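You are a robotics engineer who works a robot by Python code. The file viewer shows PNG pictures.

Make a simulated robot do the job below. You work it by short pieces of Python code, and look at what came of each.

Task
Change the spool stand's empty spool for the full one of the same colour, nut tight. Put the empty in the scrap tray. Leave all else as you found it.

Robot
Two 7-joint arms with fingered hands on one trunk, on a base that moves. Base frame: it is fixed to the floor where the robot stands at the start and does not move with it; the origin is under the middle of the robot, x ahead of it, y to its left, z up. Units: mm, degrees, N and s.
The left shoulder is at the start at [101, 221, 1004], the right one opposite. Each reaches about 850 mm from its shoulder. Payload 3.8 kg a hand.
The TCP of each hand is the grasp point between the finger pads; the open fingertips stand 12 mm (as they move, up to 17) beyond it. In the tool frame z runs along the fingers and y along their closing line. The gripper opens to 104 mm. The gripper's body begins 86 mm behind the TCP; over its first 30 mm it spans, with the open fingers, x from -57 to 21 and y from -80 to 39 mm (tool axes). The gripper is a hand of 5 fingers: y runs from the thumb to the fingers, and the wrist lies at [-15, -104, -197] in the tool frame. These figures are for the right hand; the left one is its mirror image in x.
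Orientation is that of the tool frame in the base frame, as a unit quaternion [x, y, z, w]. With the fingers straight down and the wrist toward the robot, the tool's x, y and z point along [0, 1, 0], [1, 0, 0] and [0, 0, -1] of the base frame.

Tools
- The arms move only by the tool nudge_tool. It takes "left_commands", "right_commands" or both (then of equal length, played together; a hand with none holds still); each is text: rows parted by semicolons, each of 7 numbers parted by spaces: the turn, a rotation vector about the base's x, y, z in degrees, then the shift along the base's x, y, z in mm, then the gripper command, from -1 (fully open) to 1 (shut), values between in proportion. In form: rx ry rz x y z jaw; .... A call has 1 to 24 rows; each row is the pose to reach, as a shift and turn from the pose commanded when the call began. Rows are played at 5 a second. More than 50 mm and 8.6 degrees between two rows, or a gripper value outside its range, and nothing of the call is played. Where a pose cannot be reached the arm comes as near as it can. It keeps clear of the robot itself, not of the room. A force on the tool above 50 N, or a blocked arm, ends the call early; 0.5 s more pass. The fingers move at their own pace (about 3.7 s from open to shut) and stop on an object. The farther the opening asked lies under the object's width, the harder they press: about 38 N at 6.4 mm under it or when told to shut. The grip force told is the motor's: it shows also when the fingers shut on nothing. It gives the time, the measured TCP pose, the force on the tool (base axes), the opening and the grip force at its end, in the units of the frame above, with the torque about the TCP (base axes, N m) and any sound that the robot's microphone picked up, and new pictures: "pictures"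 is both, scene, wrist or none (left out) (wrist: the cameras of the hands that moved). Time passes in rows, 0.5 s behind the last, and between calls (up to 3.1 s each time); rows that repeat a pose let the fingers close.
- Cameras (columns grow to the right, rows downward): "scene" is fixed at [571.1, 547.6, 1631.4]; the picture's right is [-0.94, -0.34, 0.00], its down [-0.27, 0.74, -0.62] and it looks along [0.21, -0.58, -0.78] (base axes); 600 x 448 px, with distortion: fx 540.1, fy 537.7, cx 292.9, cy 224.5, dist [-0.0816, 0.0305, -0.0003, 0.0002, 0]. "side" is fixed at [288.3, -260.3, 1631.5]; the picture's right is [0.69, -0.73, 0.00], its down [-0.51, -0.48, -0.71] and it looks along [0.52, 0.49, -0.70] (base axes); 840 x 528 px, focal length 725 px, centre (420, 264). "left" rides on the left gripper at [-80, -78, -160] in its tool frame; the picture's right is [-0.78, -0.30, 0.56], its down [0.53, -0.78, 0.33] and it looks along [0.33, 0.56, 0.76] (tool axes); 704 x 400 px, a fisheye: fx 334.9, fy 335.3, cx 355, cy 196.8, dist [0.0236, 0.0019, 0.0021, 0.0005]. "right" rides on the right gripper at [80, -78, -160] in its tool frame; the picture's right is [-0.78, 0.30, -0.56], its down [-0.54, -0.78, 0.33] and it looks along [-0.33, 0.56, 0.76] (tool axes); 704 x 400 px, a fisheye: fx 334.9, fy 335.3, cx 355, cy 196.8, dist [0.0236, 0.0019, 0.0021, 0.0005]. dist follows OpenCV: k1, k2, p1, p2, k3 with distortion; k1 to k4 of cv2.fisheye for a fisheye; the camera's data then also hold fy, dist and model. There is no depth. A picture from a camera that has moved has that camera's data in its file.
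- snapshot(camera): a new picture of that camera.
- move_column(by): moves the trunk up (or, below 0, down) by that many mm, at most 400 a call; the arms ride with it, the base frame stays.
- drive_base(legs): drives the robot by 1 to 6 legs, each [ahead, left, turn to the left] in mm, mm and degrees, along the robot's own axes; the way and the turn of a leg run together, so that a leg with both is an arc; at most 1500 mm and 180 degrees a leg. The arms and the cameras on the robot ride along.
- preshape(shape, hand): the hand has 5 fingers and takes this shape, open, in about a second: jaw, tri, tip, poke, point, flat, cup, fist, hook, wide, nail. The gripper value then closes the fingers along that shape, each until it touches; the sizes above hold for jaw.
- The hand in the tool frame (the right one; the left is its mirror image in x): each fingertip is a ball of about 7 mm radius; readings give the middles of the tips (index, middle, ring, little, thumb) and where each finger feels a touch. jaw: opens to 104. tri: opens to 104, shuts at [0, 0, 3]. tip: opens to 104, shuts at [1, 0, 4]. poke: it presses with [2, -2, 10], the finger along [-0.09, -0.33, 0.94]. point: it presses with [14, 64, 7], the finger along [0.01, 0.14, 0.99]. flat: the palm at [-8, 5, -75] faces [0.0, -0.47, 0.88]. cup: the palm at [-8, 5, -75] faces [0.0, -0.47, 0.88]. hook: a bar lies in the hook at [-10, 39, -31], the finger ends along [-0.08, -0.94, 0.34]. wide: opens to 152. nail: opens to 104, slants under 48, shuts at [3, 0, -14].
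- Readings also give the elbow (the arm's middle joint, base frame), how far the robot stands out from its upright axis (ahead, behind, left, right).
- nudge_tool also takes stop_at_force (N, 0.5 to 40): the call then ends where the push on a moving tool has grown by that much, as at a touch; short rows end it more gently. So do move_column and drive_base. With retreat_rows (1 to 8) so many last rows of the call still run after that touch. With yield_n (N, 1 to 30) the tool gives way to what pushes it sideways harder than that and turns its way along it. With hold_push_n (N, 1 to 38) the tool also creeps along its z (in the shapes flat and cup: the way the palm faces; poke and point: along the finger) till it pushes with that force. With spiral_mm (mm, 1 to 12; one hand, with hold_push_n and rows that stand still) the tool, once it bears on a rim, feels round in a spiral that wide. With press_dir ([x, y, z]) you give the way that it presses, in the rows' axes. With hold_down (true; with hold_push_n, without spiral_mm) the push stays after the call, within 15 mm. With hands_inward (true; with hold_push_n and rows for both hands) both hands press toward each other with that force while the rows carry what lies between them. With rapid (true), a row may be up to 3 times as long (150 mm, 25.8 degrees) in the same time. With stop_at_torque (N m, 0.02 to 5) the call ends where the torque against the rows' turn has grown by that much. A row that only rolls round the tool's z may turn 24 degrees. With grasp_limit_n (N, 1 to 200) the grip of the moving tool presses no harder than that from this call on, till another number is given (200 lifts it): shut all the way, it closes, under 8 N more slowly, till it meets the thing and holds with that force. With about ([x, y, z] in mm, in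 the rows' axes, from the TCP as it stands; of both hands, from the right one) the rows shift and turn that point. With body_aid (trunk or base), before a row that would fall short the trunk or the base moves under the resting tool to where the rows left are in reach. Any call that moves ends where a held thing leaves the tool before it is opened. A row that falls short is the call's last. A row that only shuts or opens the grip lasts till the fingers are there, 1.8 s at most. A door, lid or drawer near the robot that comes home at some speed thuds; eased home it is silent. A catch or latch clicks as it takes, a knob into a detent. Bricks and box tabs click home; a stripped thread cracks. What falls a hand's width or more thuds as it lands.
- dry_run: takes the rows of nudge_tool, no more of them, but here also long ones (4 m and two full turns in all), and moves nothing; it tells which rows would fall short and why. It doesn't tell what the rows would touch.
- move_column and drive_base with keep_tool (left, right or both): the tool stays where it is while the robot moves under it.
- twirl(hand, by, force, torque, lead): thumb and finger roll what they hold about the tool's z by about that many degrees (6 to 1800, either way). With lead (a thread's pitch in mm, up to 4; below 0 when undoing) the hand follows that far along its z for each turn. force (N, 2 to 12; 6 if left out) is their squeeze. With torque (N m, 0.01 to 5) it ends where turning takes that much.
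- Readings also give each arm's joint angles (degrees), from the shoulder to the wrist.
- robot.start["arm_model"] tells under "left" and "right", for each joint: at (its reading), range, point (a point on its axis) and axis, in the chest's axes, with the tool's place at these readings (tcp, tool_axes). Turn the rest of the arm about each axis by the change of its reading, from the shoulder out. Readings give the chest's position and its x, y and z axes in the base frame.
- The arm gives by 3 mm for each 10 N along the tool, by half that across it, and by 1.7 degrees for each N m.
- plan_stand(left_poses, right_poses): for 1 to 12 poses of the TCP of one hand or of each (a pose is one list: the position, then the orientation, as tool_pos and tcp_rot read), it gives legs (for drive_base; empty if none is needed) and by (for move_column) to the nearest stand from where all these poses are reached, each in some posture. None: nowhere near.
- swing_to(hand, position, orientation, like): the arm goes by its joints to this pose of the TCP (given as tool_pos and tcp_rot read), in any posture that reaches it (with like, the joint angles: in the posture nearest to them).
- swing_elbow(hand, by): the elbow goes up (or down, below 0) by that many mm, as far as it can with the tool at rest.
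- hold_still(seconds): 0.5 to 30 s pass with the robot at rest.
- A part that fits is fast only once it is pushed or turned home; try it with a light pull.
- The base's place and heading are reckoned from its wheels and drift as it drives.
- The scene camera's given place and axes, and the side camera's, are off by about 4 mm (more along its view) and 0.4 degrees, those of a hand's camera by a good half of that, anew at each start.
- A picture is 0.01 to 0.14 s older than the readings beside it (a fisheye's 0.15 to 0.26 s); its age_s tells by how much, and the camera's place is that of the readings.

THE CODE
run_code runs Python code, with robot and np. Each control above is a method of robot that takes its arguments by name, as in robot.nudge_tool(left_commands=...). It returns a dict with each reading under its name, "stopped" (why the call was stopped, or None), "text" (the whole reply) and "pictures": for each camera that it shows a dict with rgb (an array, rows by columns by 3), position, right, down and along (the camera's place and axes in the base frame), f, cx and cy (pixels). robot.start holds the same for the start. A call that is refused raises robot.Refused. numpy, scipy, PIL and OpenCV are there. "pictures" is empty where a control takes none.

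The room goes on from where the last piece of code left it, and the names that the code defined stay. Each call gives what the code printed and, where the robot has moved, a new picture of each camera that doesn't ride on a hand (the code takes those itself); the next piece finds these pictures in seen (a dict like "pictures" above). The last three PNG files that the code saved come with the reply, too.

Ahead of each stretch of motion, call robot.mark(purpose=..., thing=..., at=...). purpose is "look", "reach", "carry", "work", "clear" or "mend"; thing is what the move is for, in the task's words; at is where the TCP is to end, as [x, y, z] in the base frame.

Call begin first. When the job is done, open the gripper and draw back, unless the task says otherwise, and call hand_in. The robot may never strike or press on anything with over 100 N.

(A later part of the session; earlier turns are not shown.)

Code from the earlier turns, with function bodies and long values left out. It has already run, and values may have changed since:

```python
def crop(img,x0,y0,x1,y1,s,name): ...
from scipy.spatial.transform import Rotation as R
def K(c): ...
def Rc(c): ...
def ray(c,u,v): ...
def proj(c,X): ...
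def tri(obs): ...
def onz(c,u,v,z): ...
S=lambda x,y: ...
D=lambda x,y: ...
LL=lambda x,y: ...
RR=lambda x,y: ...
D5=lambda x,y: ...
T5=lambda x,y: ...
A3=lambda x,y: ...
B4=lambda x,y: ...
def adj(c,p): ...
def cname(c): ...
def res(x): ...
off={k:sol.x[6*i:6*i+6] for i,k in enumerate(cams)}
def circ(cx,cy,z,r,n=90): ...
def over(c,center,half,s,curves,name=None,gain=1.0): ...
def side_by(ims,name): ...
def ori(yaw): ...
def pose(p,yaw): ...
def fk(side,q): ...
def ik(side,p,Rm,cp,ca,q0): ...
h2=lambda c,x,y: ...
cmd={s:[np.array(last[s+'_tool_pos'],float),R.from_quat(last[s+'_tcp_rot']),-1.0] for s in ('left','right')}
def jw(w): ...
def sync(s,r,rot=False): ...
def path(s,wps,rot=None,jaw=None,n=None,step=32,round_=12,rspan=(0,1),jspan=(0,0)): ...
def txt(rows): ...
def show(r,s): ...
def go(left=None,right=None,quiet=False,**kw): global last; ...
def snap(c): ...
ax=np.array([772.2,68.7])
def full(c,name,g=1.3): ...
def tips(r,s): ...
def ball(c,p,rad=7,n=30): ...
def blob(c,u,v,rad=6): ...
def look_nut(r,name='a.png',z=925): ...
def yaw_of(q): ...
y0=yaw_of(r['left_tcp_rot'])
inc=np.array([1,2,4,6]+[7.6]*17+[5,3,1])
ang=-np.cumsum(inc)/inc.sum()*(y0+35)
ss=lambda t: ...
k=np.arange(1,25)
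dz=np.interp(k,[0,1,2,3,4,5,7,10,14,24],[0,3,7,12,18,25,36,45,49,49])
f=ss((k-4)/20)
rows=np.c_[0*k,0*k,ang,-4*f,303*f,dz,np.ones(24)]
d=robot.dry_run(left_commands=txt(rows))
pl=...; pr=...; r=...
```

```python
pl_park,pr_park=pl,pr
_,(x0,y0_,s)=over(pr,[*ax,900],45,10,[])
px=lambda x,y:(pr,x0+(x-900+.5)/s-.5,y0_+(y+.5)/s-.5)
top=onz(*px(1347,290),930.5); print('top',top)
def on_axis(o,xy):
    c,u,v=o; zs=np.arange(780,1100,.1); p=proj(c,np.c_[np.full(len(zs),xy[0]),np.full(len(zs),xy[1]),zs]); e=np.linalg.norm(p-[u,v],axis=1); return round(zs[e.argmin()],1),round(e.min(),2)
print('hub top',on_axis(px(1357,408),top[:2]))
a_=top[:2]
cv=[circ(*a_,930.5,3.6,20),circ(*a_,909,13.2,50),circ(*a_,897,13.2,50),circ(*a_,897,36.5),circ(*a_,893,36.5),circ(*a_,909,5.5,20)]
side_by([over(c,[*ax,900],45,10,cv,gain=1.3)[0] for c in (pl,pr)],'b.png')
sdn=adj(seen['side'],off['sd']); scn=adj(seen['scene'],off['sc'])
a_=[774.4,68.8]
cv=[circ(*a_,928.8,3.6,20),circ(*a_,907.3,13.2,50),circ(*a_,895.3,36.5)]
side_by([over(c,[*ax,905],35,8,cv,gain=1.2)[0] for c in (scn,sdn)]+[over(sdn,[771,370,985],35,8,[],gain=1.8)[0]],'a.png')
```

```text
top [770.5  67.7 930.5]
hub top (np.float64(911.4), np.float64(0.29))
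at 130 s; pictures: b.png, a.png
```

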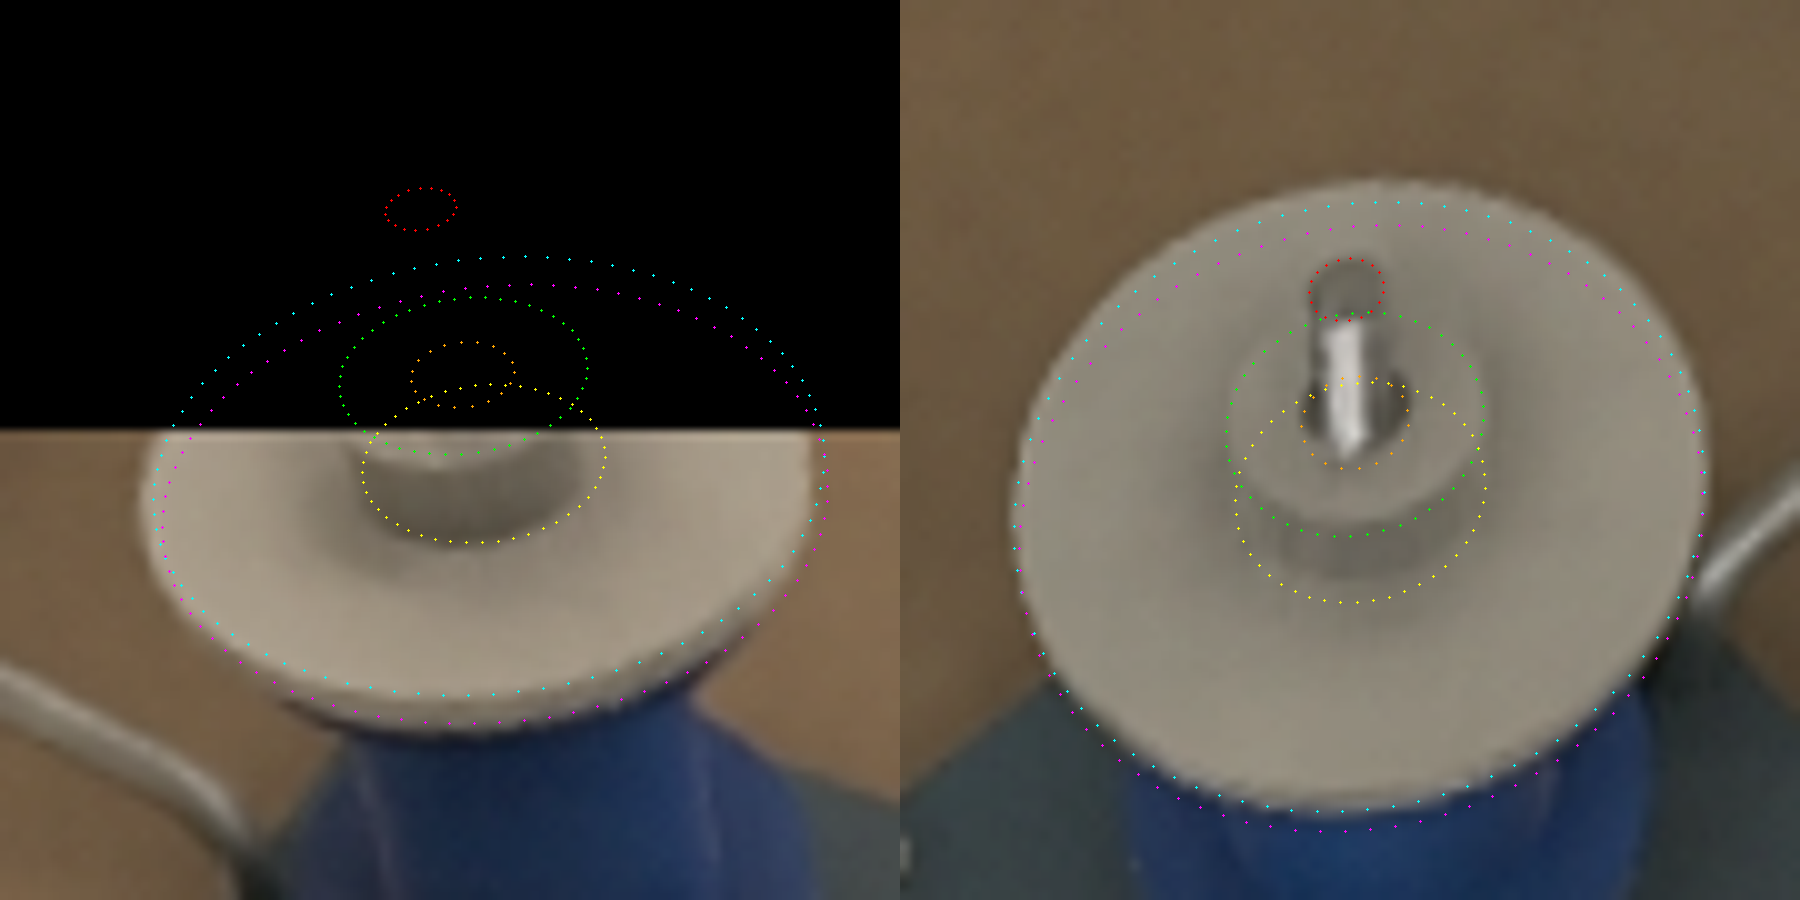

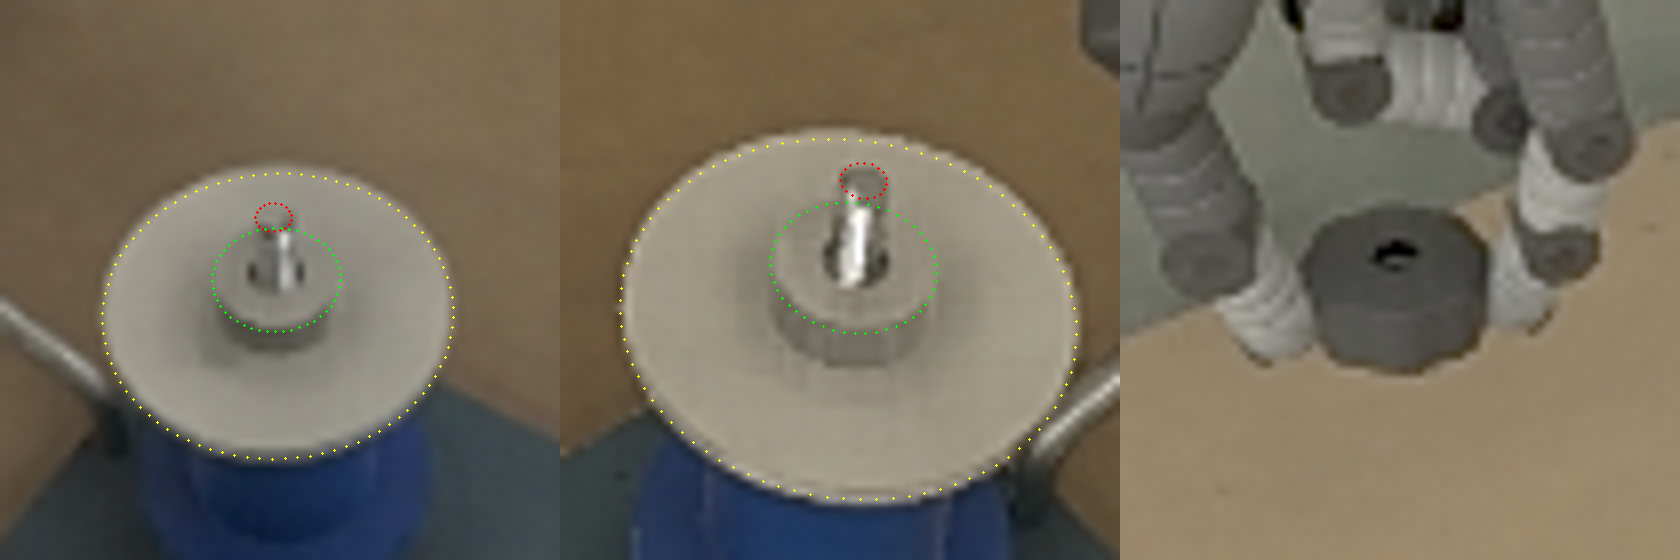

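```python
ax=np.array([773.,67.8])
cmd['right']=[np.array([703.7,-163.1,1048.3]),ori(-0.35),-1.0]
rows=path('right',[[758,20,1010],[*ax,958]],rot=ori(40),jaw=jw(44),step=30)
d=robot.dry_run(right_commands=txt(np.r_[rows,[rows[-1]+[0,0,0,0,0,-50,0]],[rows[-1]+[0,0,0,-18,-148,-145,0]]])); print(d['text'])
if 'every row is in reach' in d['text']:
    robot.mark(purpose='reach',thing='disc on the spool stand',at=[773,68,911])
    r=robot.preshape(shape='tri',hand='right'); print(r['right_fingertips'])
    r=go(right=rows)
    pl,pr=snap('left'),snap('right'); full(pr,'a.png')
    T=tips(r,'right'); print(R.from_quat(r['right_tcp_rot']).inv().apply(pr['position']-r['right_tool_pos']))
    scn=adj(snap('scene'),off['sc'])
    side_by([over(c,[*ax,930],h,s,[ball(c,T[0]),ball(c,T[1]),ball(c,T[4]),circ(*ax,930.5,3.6,20),circ(*ax,911,13,40),circ(*ax,900.5,37)],gain=1.4)[0] for c,h,s in ((pr,90,5),(scn,45,10))],'b.png')
```

```text
every row is in reach
right fingertips at the last pose, as now bent (base frame): [[796.0, -38.0, 810.0], [807.0, -51.0, 809.0], [818.0, -64.0, 813.0], [826.0, -77.0, 832.0], [710.0, -118.0, 811.0]]
[[8.3, 59.1, 2.7], [-8.1, 59.1, 3.6], [-25.3, -6.6, -53.4], [-36.8, -9.4, -57.0], [-0.4, -59.6, 2.0]]
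clock: 133.5
right_tool_pos: [775.8, 68.5, 957.3]
right_tcp_rot: [0.425, 0.905, -0.002, -0.001]
right_contact_force: [-0.5, 0.1, -0.2]
right_wrist_torque: [0.0, -0.03, -0.05]
right_gripper_width: 42.9
right_gripper_force: 0.0
right_shape: tri
right_fingertips: [[8.2, 28.9, 4.4], [-9.5, 29.2, 3.7], [-25.4, -7.0, -54.5], [-36.3, -8.3, -61.5], [-0.2, -29.6, 2.7]]
right_joint angles: [111.9, 20.3, -67.7, 97.7, 73.8, -83.3, 35.9]
right_elbow: [619.1, -295.6, 1024.8]
right joints allow a turn about the tool's z of: [120.0, -110.0]
robot x, y, heading: [236.9, 2.3, -0.3]
chest position: [299.2, -0.8, 1013.6]
stopped: None
[  81.42772446  -80.64480326 -159.13202505]
at 133 s; pictures: scene, side, a.png, b.png
```

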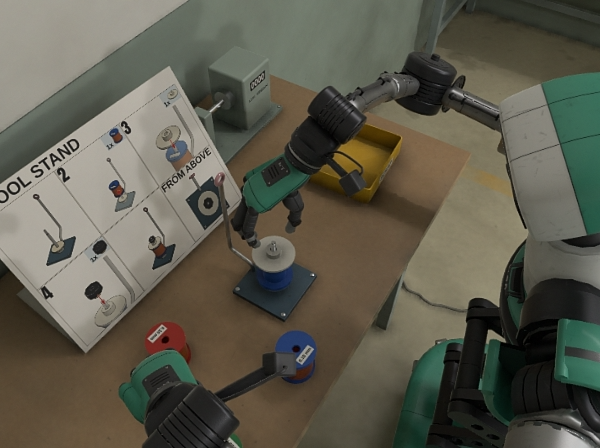

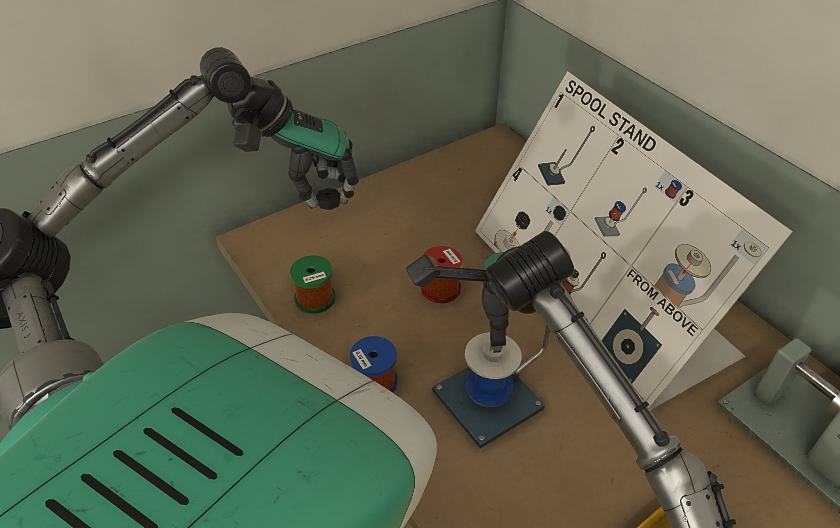

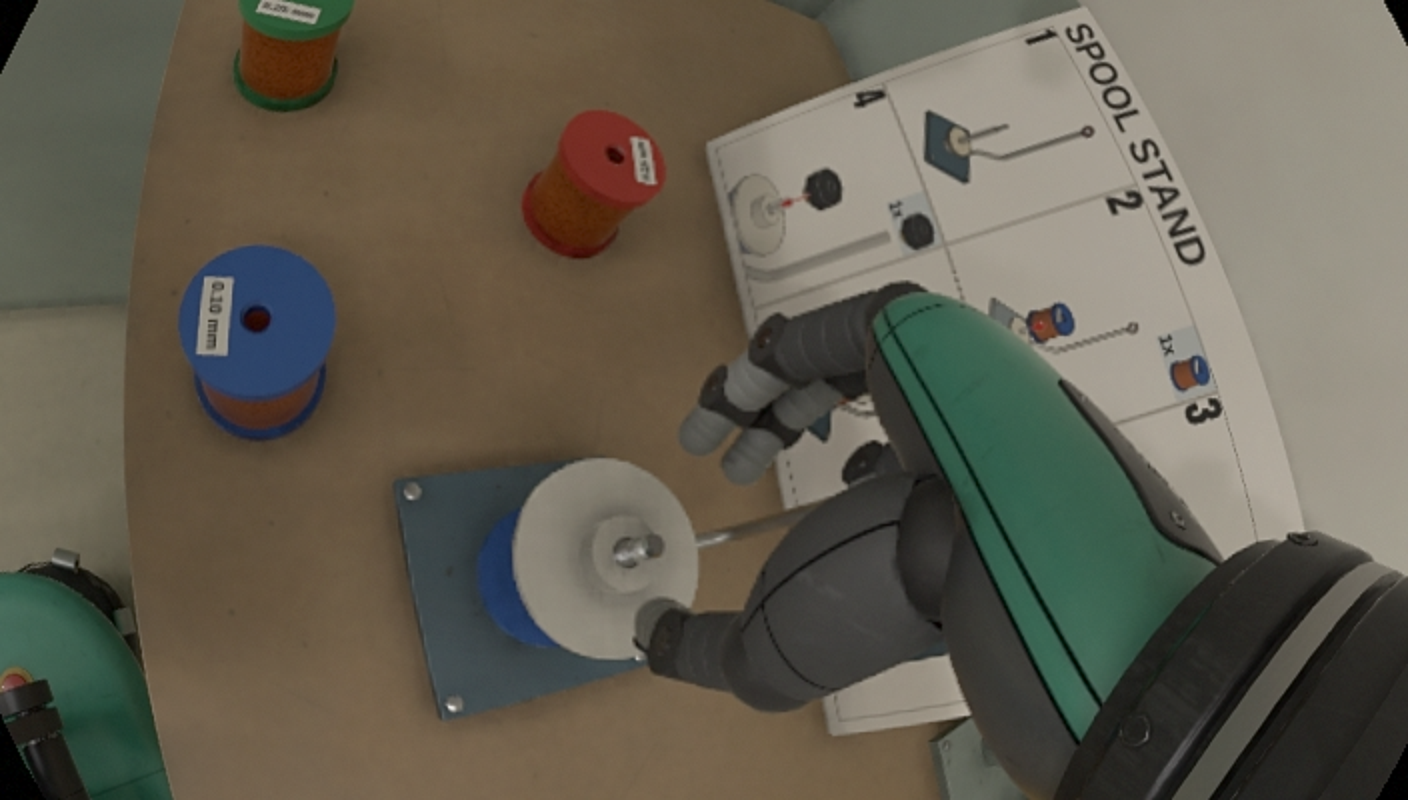

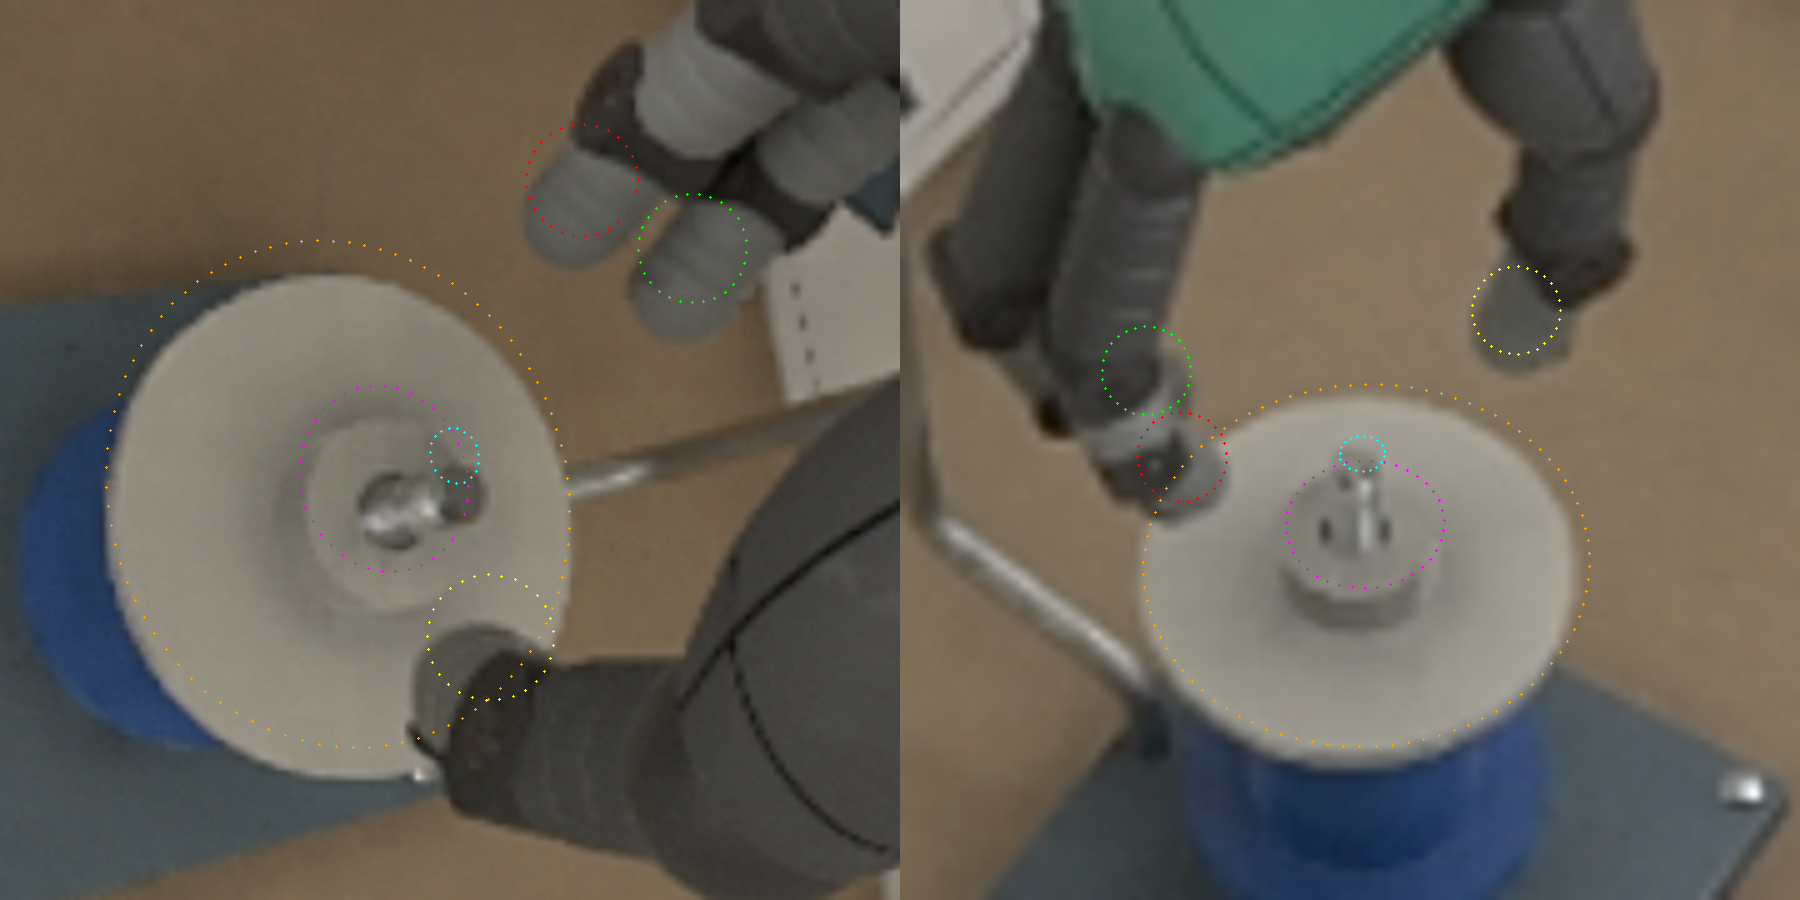

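```python
pr_hover=pr
c0=cmd['right'][0].copy()
r=go(right=path('right',[c0+[-2,-1,-39]],jaw=jw(37),n=4),quiet=True); print(r['right_tool_pos'],r['right_contact_force'],r['stopped'])
c1=cmd['right'][0].copy()
rows=np.array([[0,0,0,0,0,-1.5*i,jw(37)] for i in range(1,9)])
r=go(right=rows,stop_at_force=2.5)
print(c1)
pl,pr=snap('left'),snap('right'); scn=adj(snap('scene'),off['sc'])
T=tips(r,'right'); print(R.from_quat(r['right_tcp_rot']).inv().apply(pr['position']-r['right_tool_pos']))
side_by([over(c,[*ax,905],h,s,[],gain=1.4)[0] for c,h,s in ((pr,90,4),(scn,36,7),(pl,45,7))],'b.png')
```

```text
[771.9, 67.2, 917.8] [0.0, -0.4, 0.4] None
clock: 136.6
right_tool_pos: [772.8, 66.3, 911.9]
right_tcp_rot: [0.421, 0.907, -0.002, 0.0]
right_contact_force: [-0.1, -0.2, 1.4]
right_wrist_torque: [-0.02, -0.01, 0.03]
right_gripper_width: 38.3
right_gripper_force: 0.1
right_shape: tri
right_fingertips: [[8.2, 25.6, 4.3], [-9.2, 24.9, 3.7], [-25.4, -7.0, -54.5], [-36.3, -8.3, -61.5], [-0.3, -26.9, 2.7]]
right_touch: [[12.4, 26.0, 12.6], -, -, -, [3.8, -30.0, 12.2]]
right_joint angles: [107.1, 22.4, -69.9, 101.9, 69.7, -80.0, 37.1]
right_elbow: [615.9, -306.7, 1000.0]
right joints allow a turn about the tool's z of: [130.0, -120.0]
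robot x, y, heading: [236.9, 2.3, -0.3]
chest position: [299.2, -0.8, 1013.5]
stopped in row 7 (right hand): the force on the tool changed by as much as was asked; the commanded pose now lies on the row's line, as far along as the tool got
stopped: stopped in row 7 (right hand): the force on the tool changed by as much as was asked; the commanded pose now lies on the row's line, as far along as the tool got
[771.   66.8 919. ]
[  81.65685203  -79.55637818 -160.95015132]
at 137 s; pictures: scene, side, b.png
```

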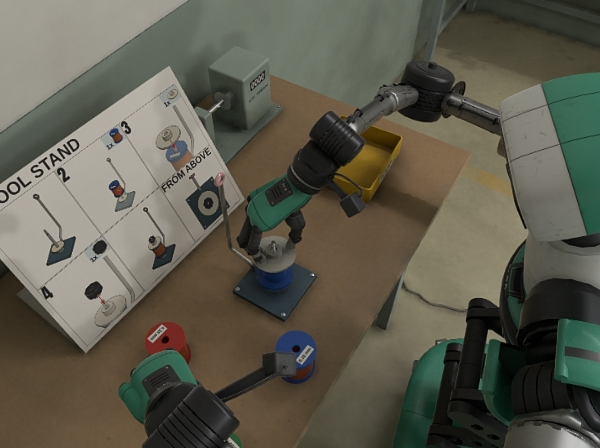

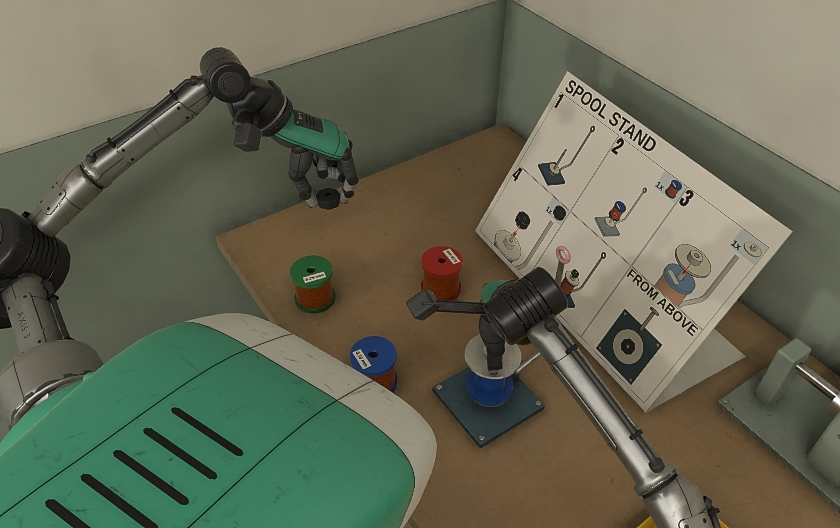

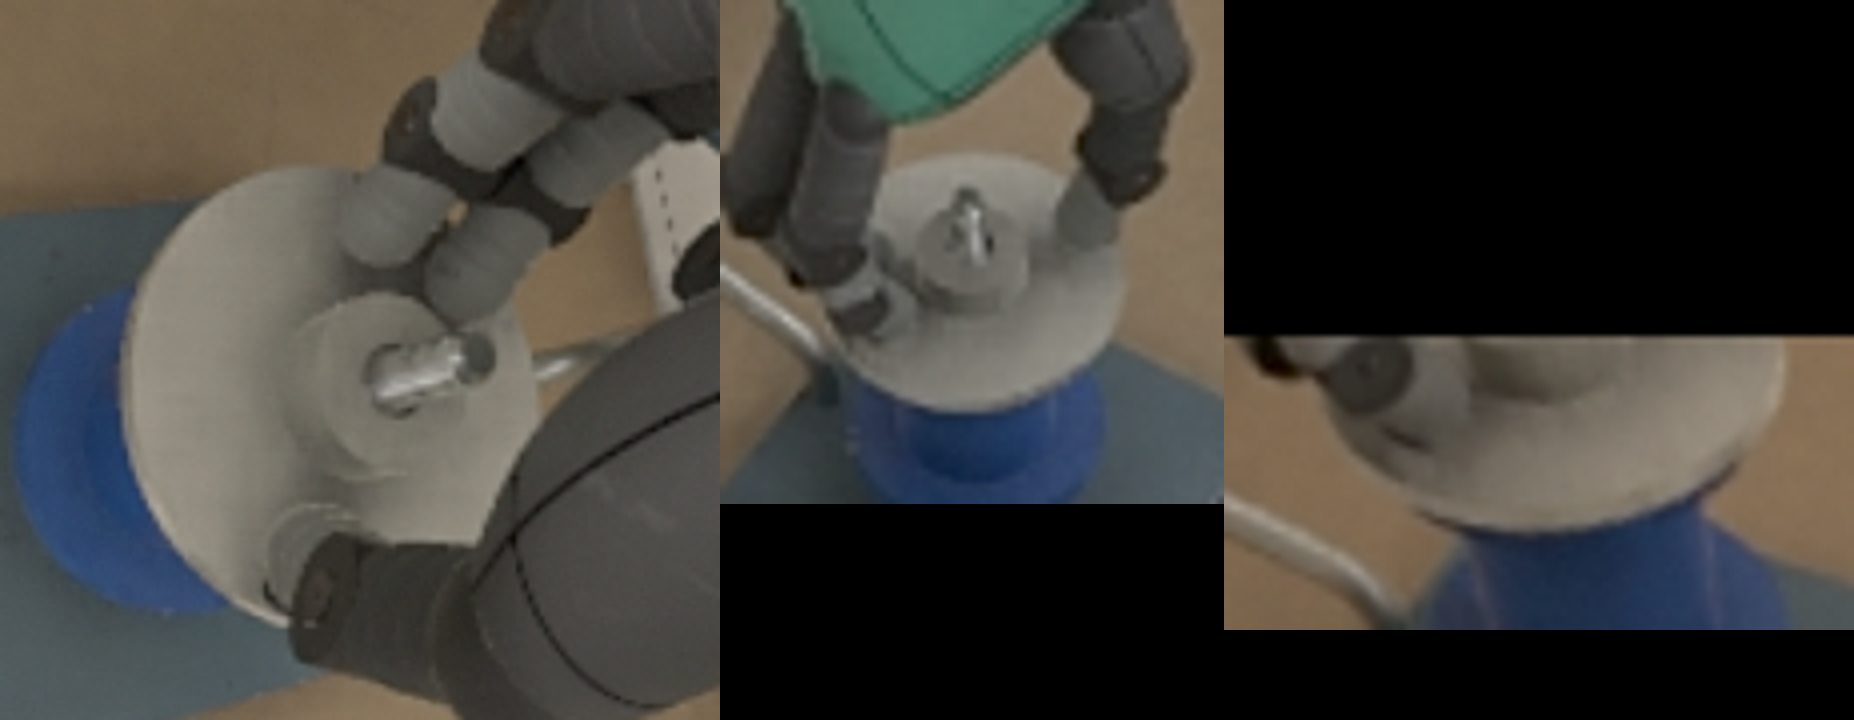

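```python
cmd['right'][0]=np.array([771.,66.8,912.5])
r=go(right=np.array([[0,0,0,0,0,0,1.0]]*2),grasp_limit_n=10)
pr=snap('right'); pr_discgrip=pr; scn=adj(snap('scene'),off['sc'])
side_by([over(c,[*ax,905],h,s,[],gain=1.4)[0] for c,h,s in ((pr,90,4),(scn,36,10))],'b.png')
```

```text
clock: 138.7
right_tool_pos: [770.7, 69.0, 912.9]
right_tcp_rot: [0.421, 0.907, -0.002, 0.0]
right_contact_force: [0.2, 0.0, 1.0]
right_mean force: [0.34, -0.11, 1.23]
right_wrist_torque: [0.03, -0.06, 0.01]
right_gripper_width: 20.7
right_gripper_force: 10.0
right_shape: tri
right_fingertips: [[8.5, 17.4, 4.1], [-9.0, 19.3, 4.7], [-24.7, -6.1, -62.2], [-35.4, -8.3, -67.5], [0.1, -15.9, 2.9]]
right_touch: [[7.0, 14.3, 5.6], [-6.8, 14.6, 3.8], -, -, [0.2, -9.9, 2.0]]
right_joint angles: [107.1, 22.5, -69.9, 102.2, 69.7, -80.1, 37.3]
right_elbow: [617.3, -311.2, 1001.1]
right joints allow a turn about the tool's z of: [130.0, -120.0]
robot x, y, heading: [236.9, 2.3, -0.3]
chest position: [299.2, -0.7, 1013.6]
stopped: None
at 139 s; pictures: scene, side, b.png
```

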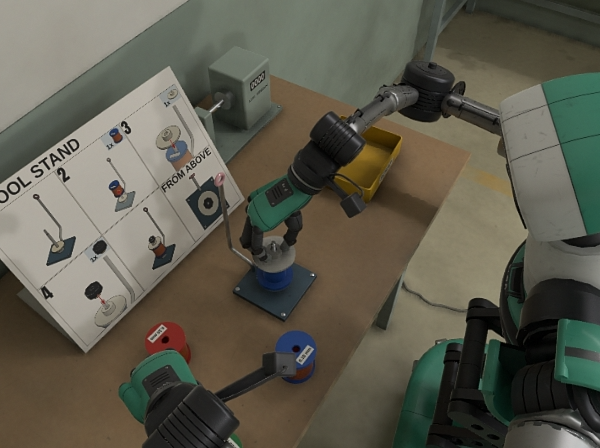

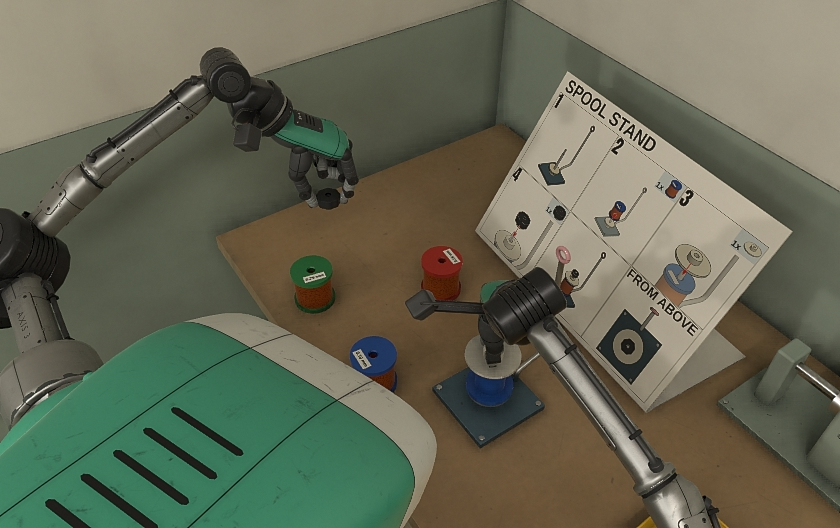

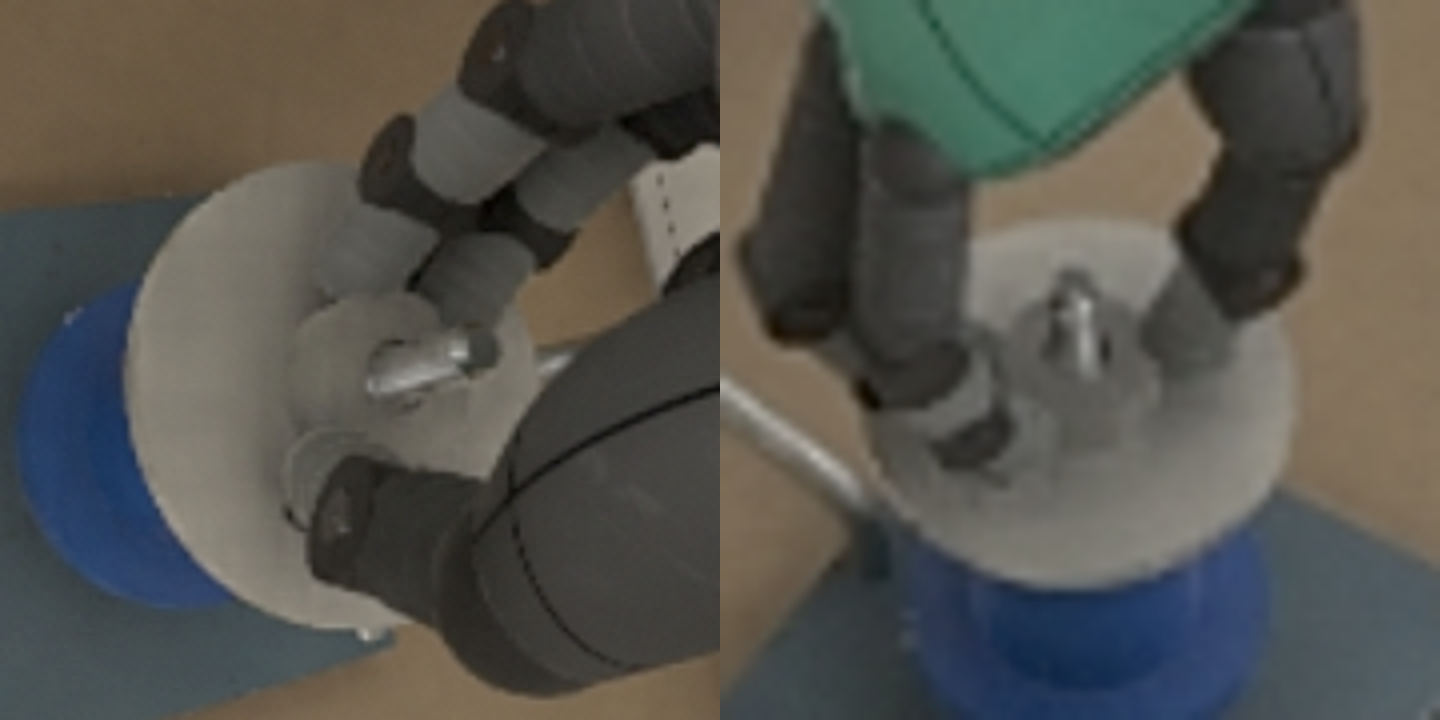

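```python
robot.mark(purpose='carry',thing='disc',at=[755,-80,817])
disc_on=cmd['right'][0].copy()
rows=path('right',[[771,66.8,978],[759,-45,978],[755,-80,900],[755,-80,826]],n=20,round_=9)
print(rows[:7,3:6].round(1))
r=go(right=rows)
pr=snap('right'); sdn=adj(snap('side'),off['sd']); scn=adj(snap('scene'),off['sc'])
side_by([over(c,[757,-79,810],h,s,[],gain=1.4)[0] for c,h,s in ((pr,90,4),(scn,36,8),(sdn,40,6))],'b.png')
```

```text
[[  0.    0.    8.2]
 [  0.    0.   19.2]
 [ -0.   -0.   32.6]
 [ -0.   -0.1  48. ]
 [ -0.4  -3.5  61.8]
 [ -2.  -18.7  65.4]
 [ -4.1 -38.6  65.5]]
clock: 143.2
right_tool_pos: [755.4, -80.2, 826.6]
right_tcp_rot: [0.421, 0.907, -0.002, 0.0]
right_contact_force: [-0.9, -0.1, -0.1]
right_wrist_torque: [0.0, -0.04, -0.01]
right_gripper_width: 19.9
right_gripper_force: 10.6
right_shape: tri
right_fingertips: [[9.2, 17.2, 2.7], [-9.0, 19.3, 4.7], [-24.7, -3.8, -66.3], [-37.6, -5.8, -69.7], [0.5, -15.4, 3.1]]
right_touch: [[6.9, 12.6, 4.4], [-5.9, 15.0, 4.6], -, -, [1.3, -9.7, 3.6]]
right_joint angles: [90.6, 52.0, -65.5, 121.2, 69.2, -70.8, 26.4]
right_elbow: [527.6, -439.0, 950.4]
right joints allow a turn about the tool's z of: [170.0, -190.0]
robot x, y, heading: [236.9, 2.3, -0.3]
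chest position: [299.2, -0.8, 1013.4]
stopped: None
at 143 s; pictures: scene, side, b.png
```

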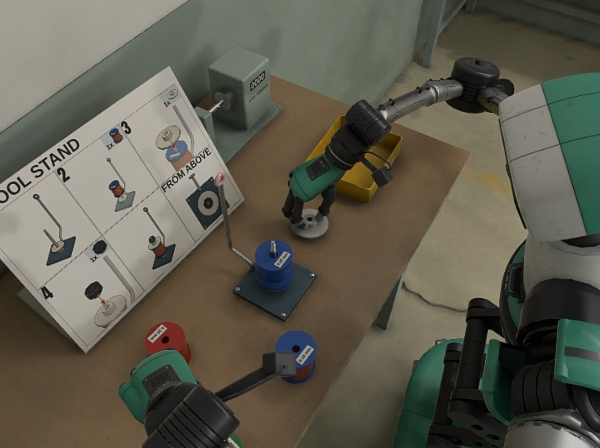

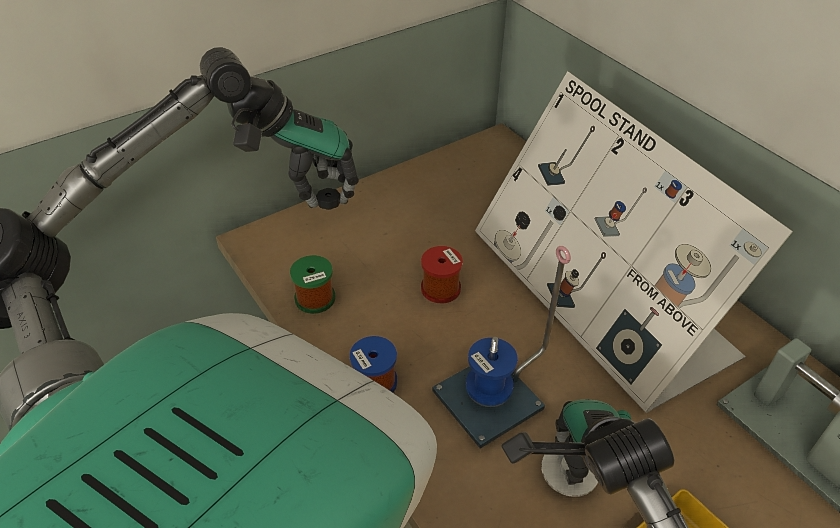

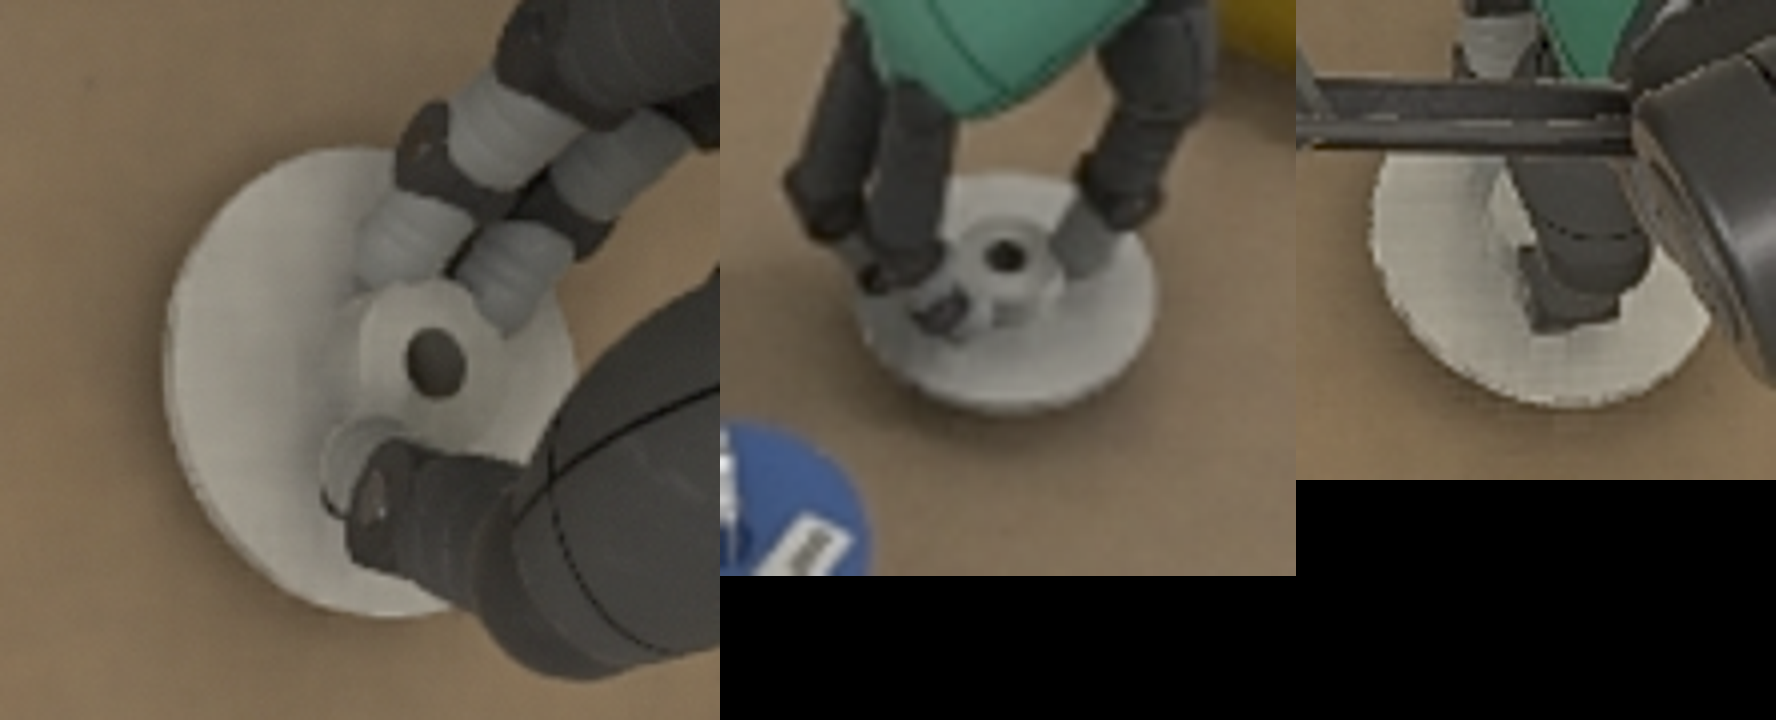

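```python
rows=np.array([[0,0,0,0,0,-2.0*i,1] for i in range(1,9)])
r=go(right=rows,stop_at_force=2.5,quiet=True); print(r['right_tool_pos'],r['right_contact_force'],r['stopped'])
if r['stopped']:
    cmd['right'][0][:2]=[755,-80]; disc_at=cmd['right'][0].copy(); pr_discdown=snap('right')
    robot.mark(purpose='clear',thing='disc',at=[755,-80,860])
    r=go(right=np.array([[0,0,0,0,0,0,jw(36)]]),quiet=True); print(r['right_gripper_width'],r['right_contact_force'])
    robot.mark(purpose='reach',thing='empty spool',at=[773,67,892])
    rows=path('right',[[755,-80,880],[760,-35,962],[772.5,67,962],[772.5,67,940]],jaw=jw(84),round_=10)
    r=go(right=rows)
    pl,pr=snap('left'),snap('right'); scn=adj(snap('scene'),off['sc'])
    full(pr,'a.png')
    T=tips(r,'right'); ax=np.array([773.9,68.0])
    side_by([over(c,[*ax,905],h,s,[ball(c,T[0]),ball(c,T[1]),ball(c,T[4]),circ(*ax,930.5,3.6,20),circ(*ax,895,31.5),circ(*ax,888,31.5)],gain=1.4)[0] for c,h,s in ((pr,120,3),(scn,45,6),(pl,45,6))],'b.png')
```

```text
[755.2, -80.6, 816.4] [0.1, 0.6, -0.2] stopped in row 7 (right hand): the force on the tool changed by as much as was asked; the commanded pose now lies on the row's line, as far along as the tool got
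37.8 [-0.3, 0.2, 1.1]
clock: 149.6
right_tool_pos: [773.1, 66.6, 941.8]
right_tcp_rot: [0.421, 0.907, -0.002, 0.0]
right_contact_force: [0.5, -0.7, -0.3]
right_wrist_torque: [-0.02, -0.02, -0.01]
right_gripper_width: 85.0
right_gripper_force: 0.0
right_shape: tri
right_fingertips: [[8.9, 49.1, 4.5], [-9.1, 48.8, 3.8], [-24.9, -6.9, -55.7], [-36.7, -9.2, -61.4], [-0.7, -49.9, 2.6]]
right_joint angles: [108.4, 20.8, -66.6, 99.8, 71.2, -83.4, 35.7]
right_elbow: [616.0, -303.0, 1008.1]
right joints allow a turn about the tool's z of: [130.0, -110.0]
robot x, y, heading: [236.9, 2.3, -0.3]
chest position: [299.7, -0.4, 1013.6]
stopped: None
at 150 s; pictures: scene, side, a.png, b.png
```

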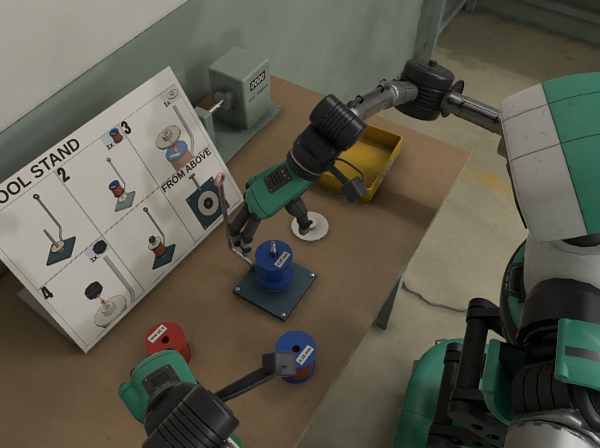

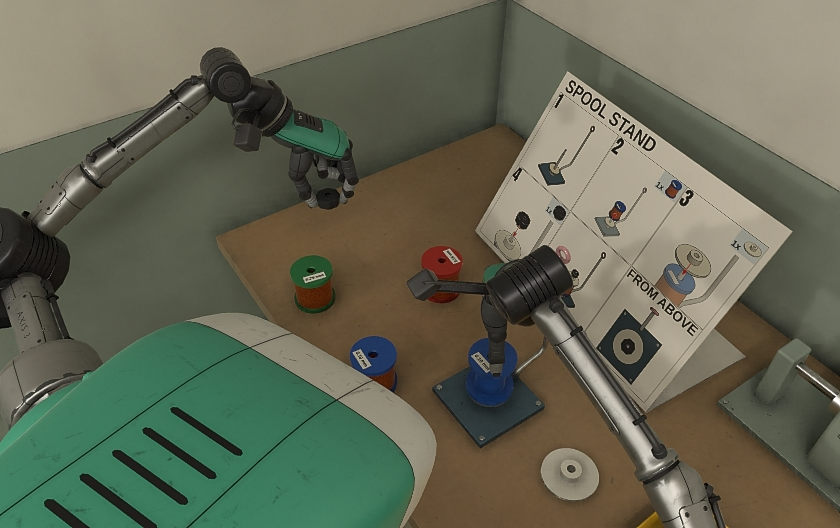

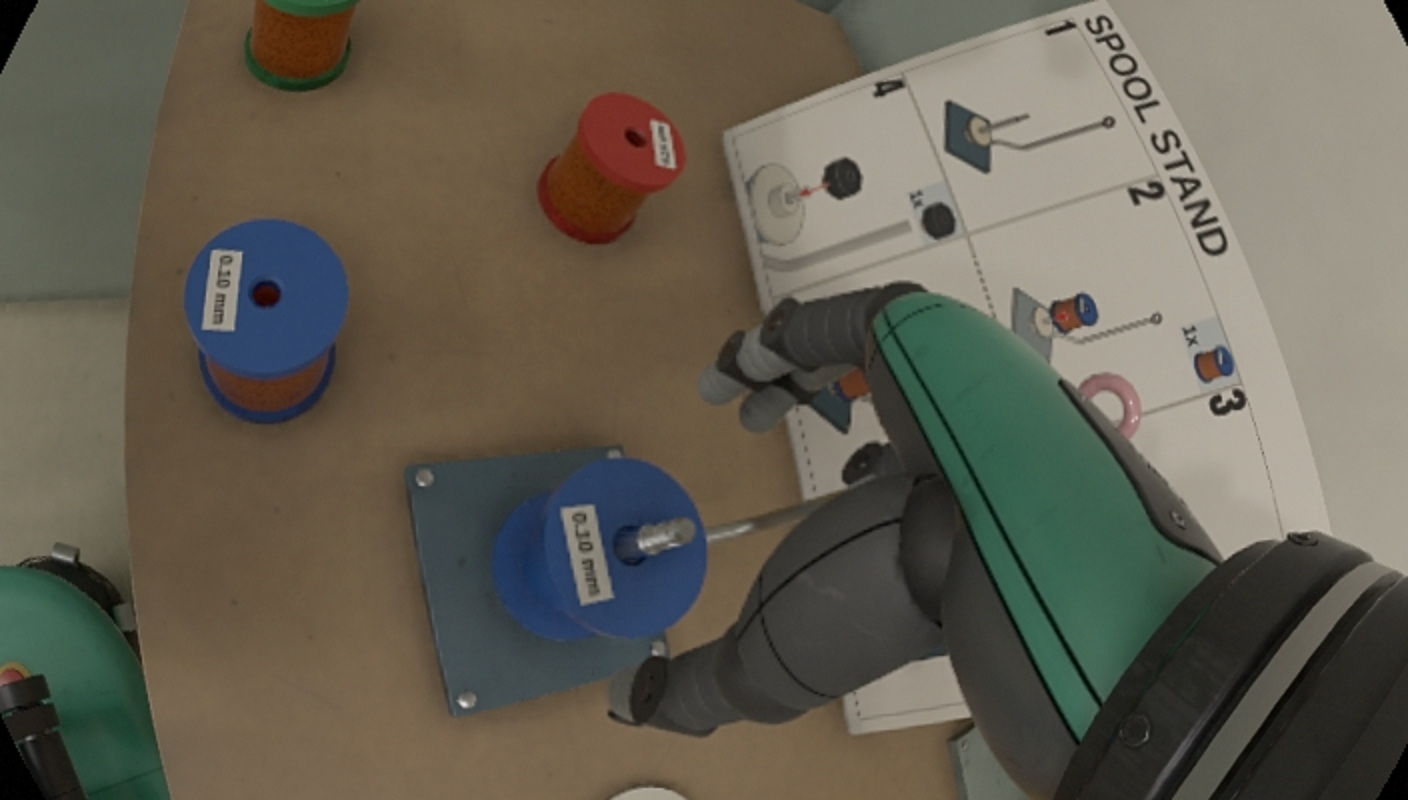

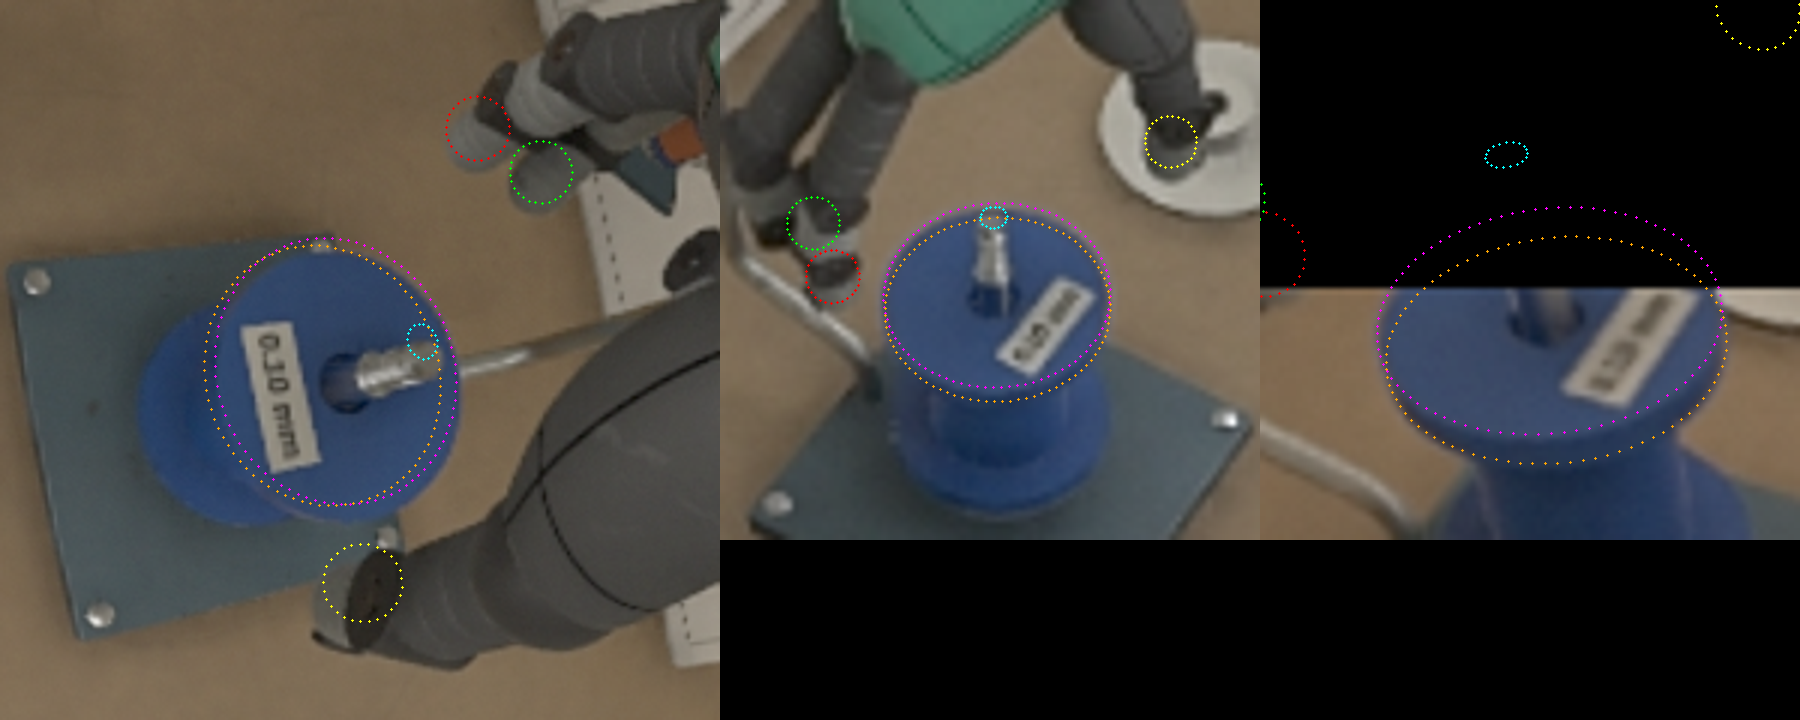

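```python
pr_hover2=pr
rows=path('right',[[772.5,67,893]],jaw=jw(72),n=5)
r=go(right=rows,quiet=True); print(r['right_tool_pos'],r['right_contact_force'],r['stopped'],r.get('right_touch'))
r=go(right=np.array([[0,0,0,0,0,0,1.0]]*2),grasp_limit_n=14)
pl,pr=snap('left'),snap('right'); scn=adj(snap('scene'),off['sc']); pr_emptygrip=pr
side_by([over(c,[*ax,890],h,s,[],gain=1.4)[0] for c,h,s in ((pr,120,3),(scn,45,6),(pl,45,6))],'b.png')
```

```text
[772.3, 67.2, 892.5] [0.0, 0.1, 0.1] None None
clock: 152.8
right_tool_pos: [772.5, 67.6, 892.6]
right_tcp_rot: [0.421, 0.907, -0.002, 0.0]
right_contact_force: [0.5, 2.1, -0.9]
right_mean force: [0.36, 0.54, 0.25]
right_wrist_torque: [0.01, -0.02, -0.03]
right_gripper_width: 53.6
right_gripper_force: 14.2
right_shape: tri
right_fingertips: [[8.5, 33.3, 4.3], [-9.4, 35.0, 3.9], [-25.6, -7.4, -62.3], [-36.3, -7.5, -66.8], [1.5, -34.8, 3.6]]
right_touch: [[7.1, 28.2, 4.3], [-7.4, 30.3, 4.0], -, -, [0.2, -29.9, 2.8]]
right_joint angles: [103.4, 22.4, -69.3, 102.9, 66.5, -79.8, 37.0]
right_elbow: [612.2, -308.3, 986.3]
right joints allow a turn about the tool's z of: [140.0, -120.0]
robot x, y, heading: [236.9, 2.3, -0.3]
chest position: [299.7, -0.2, 1013.6]
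stopped: None
at 153 s; pictures: scene, side, b.png
```

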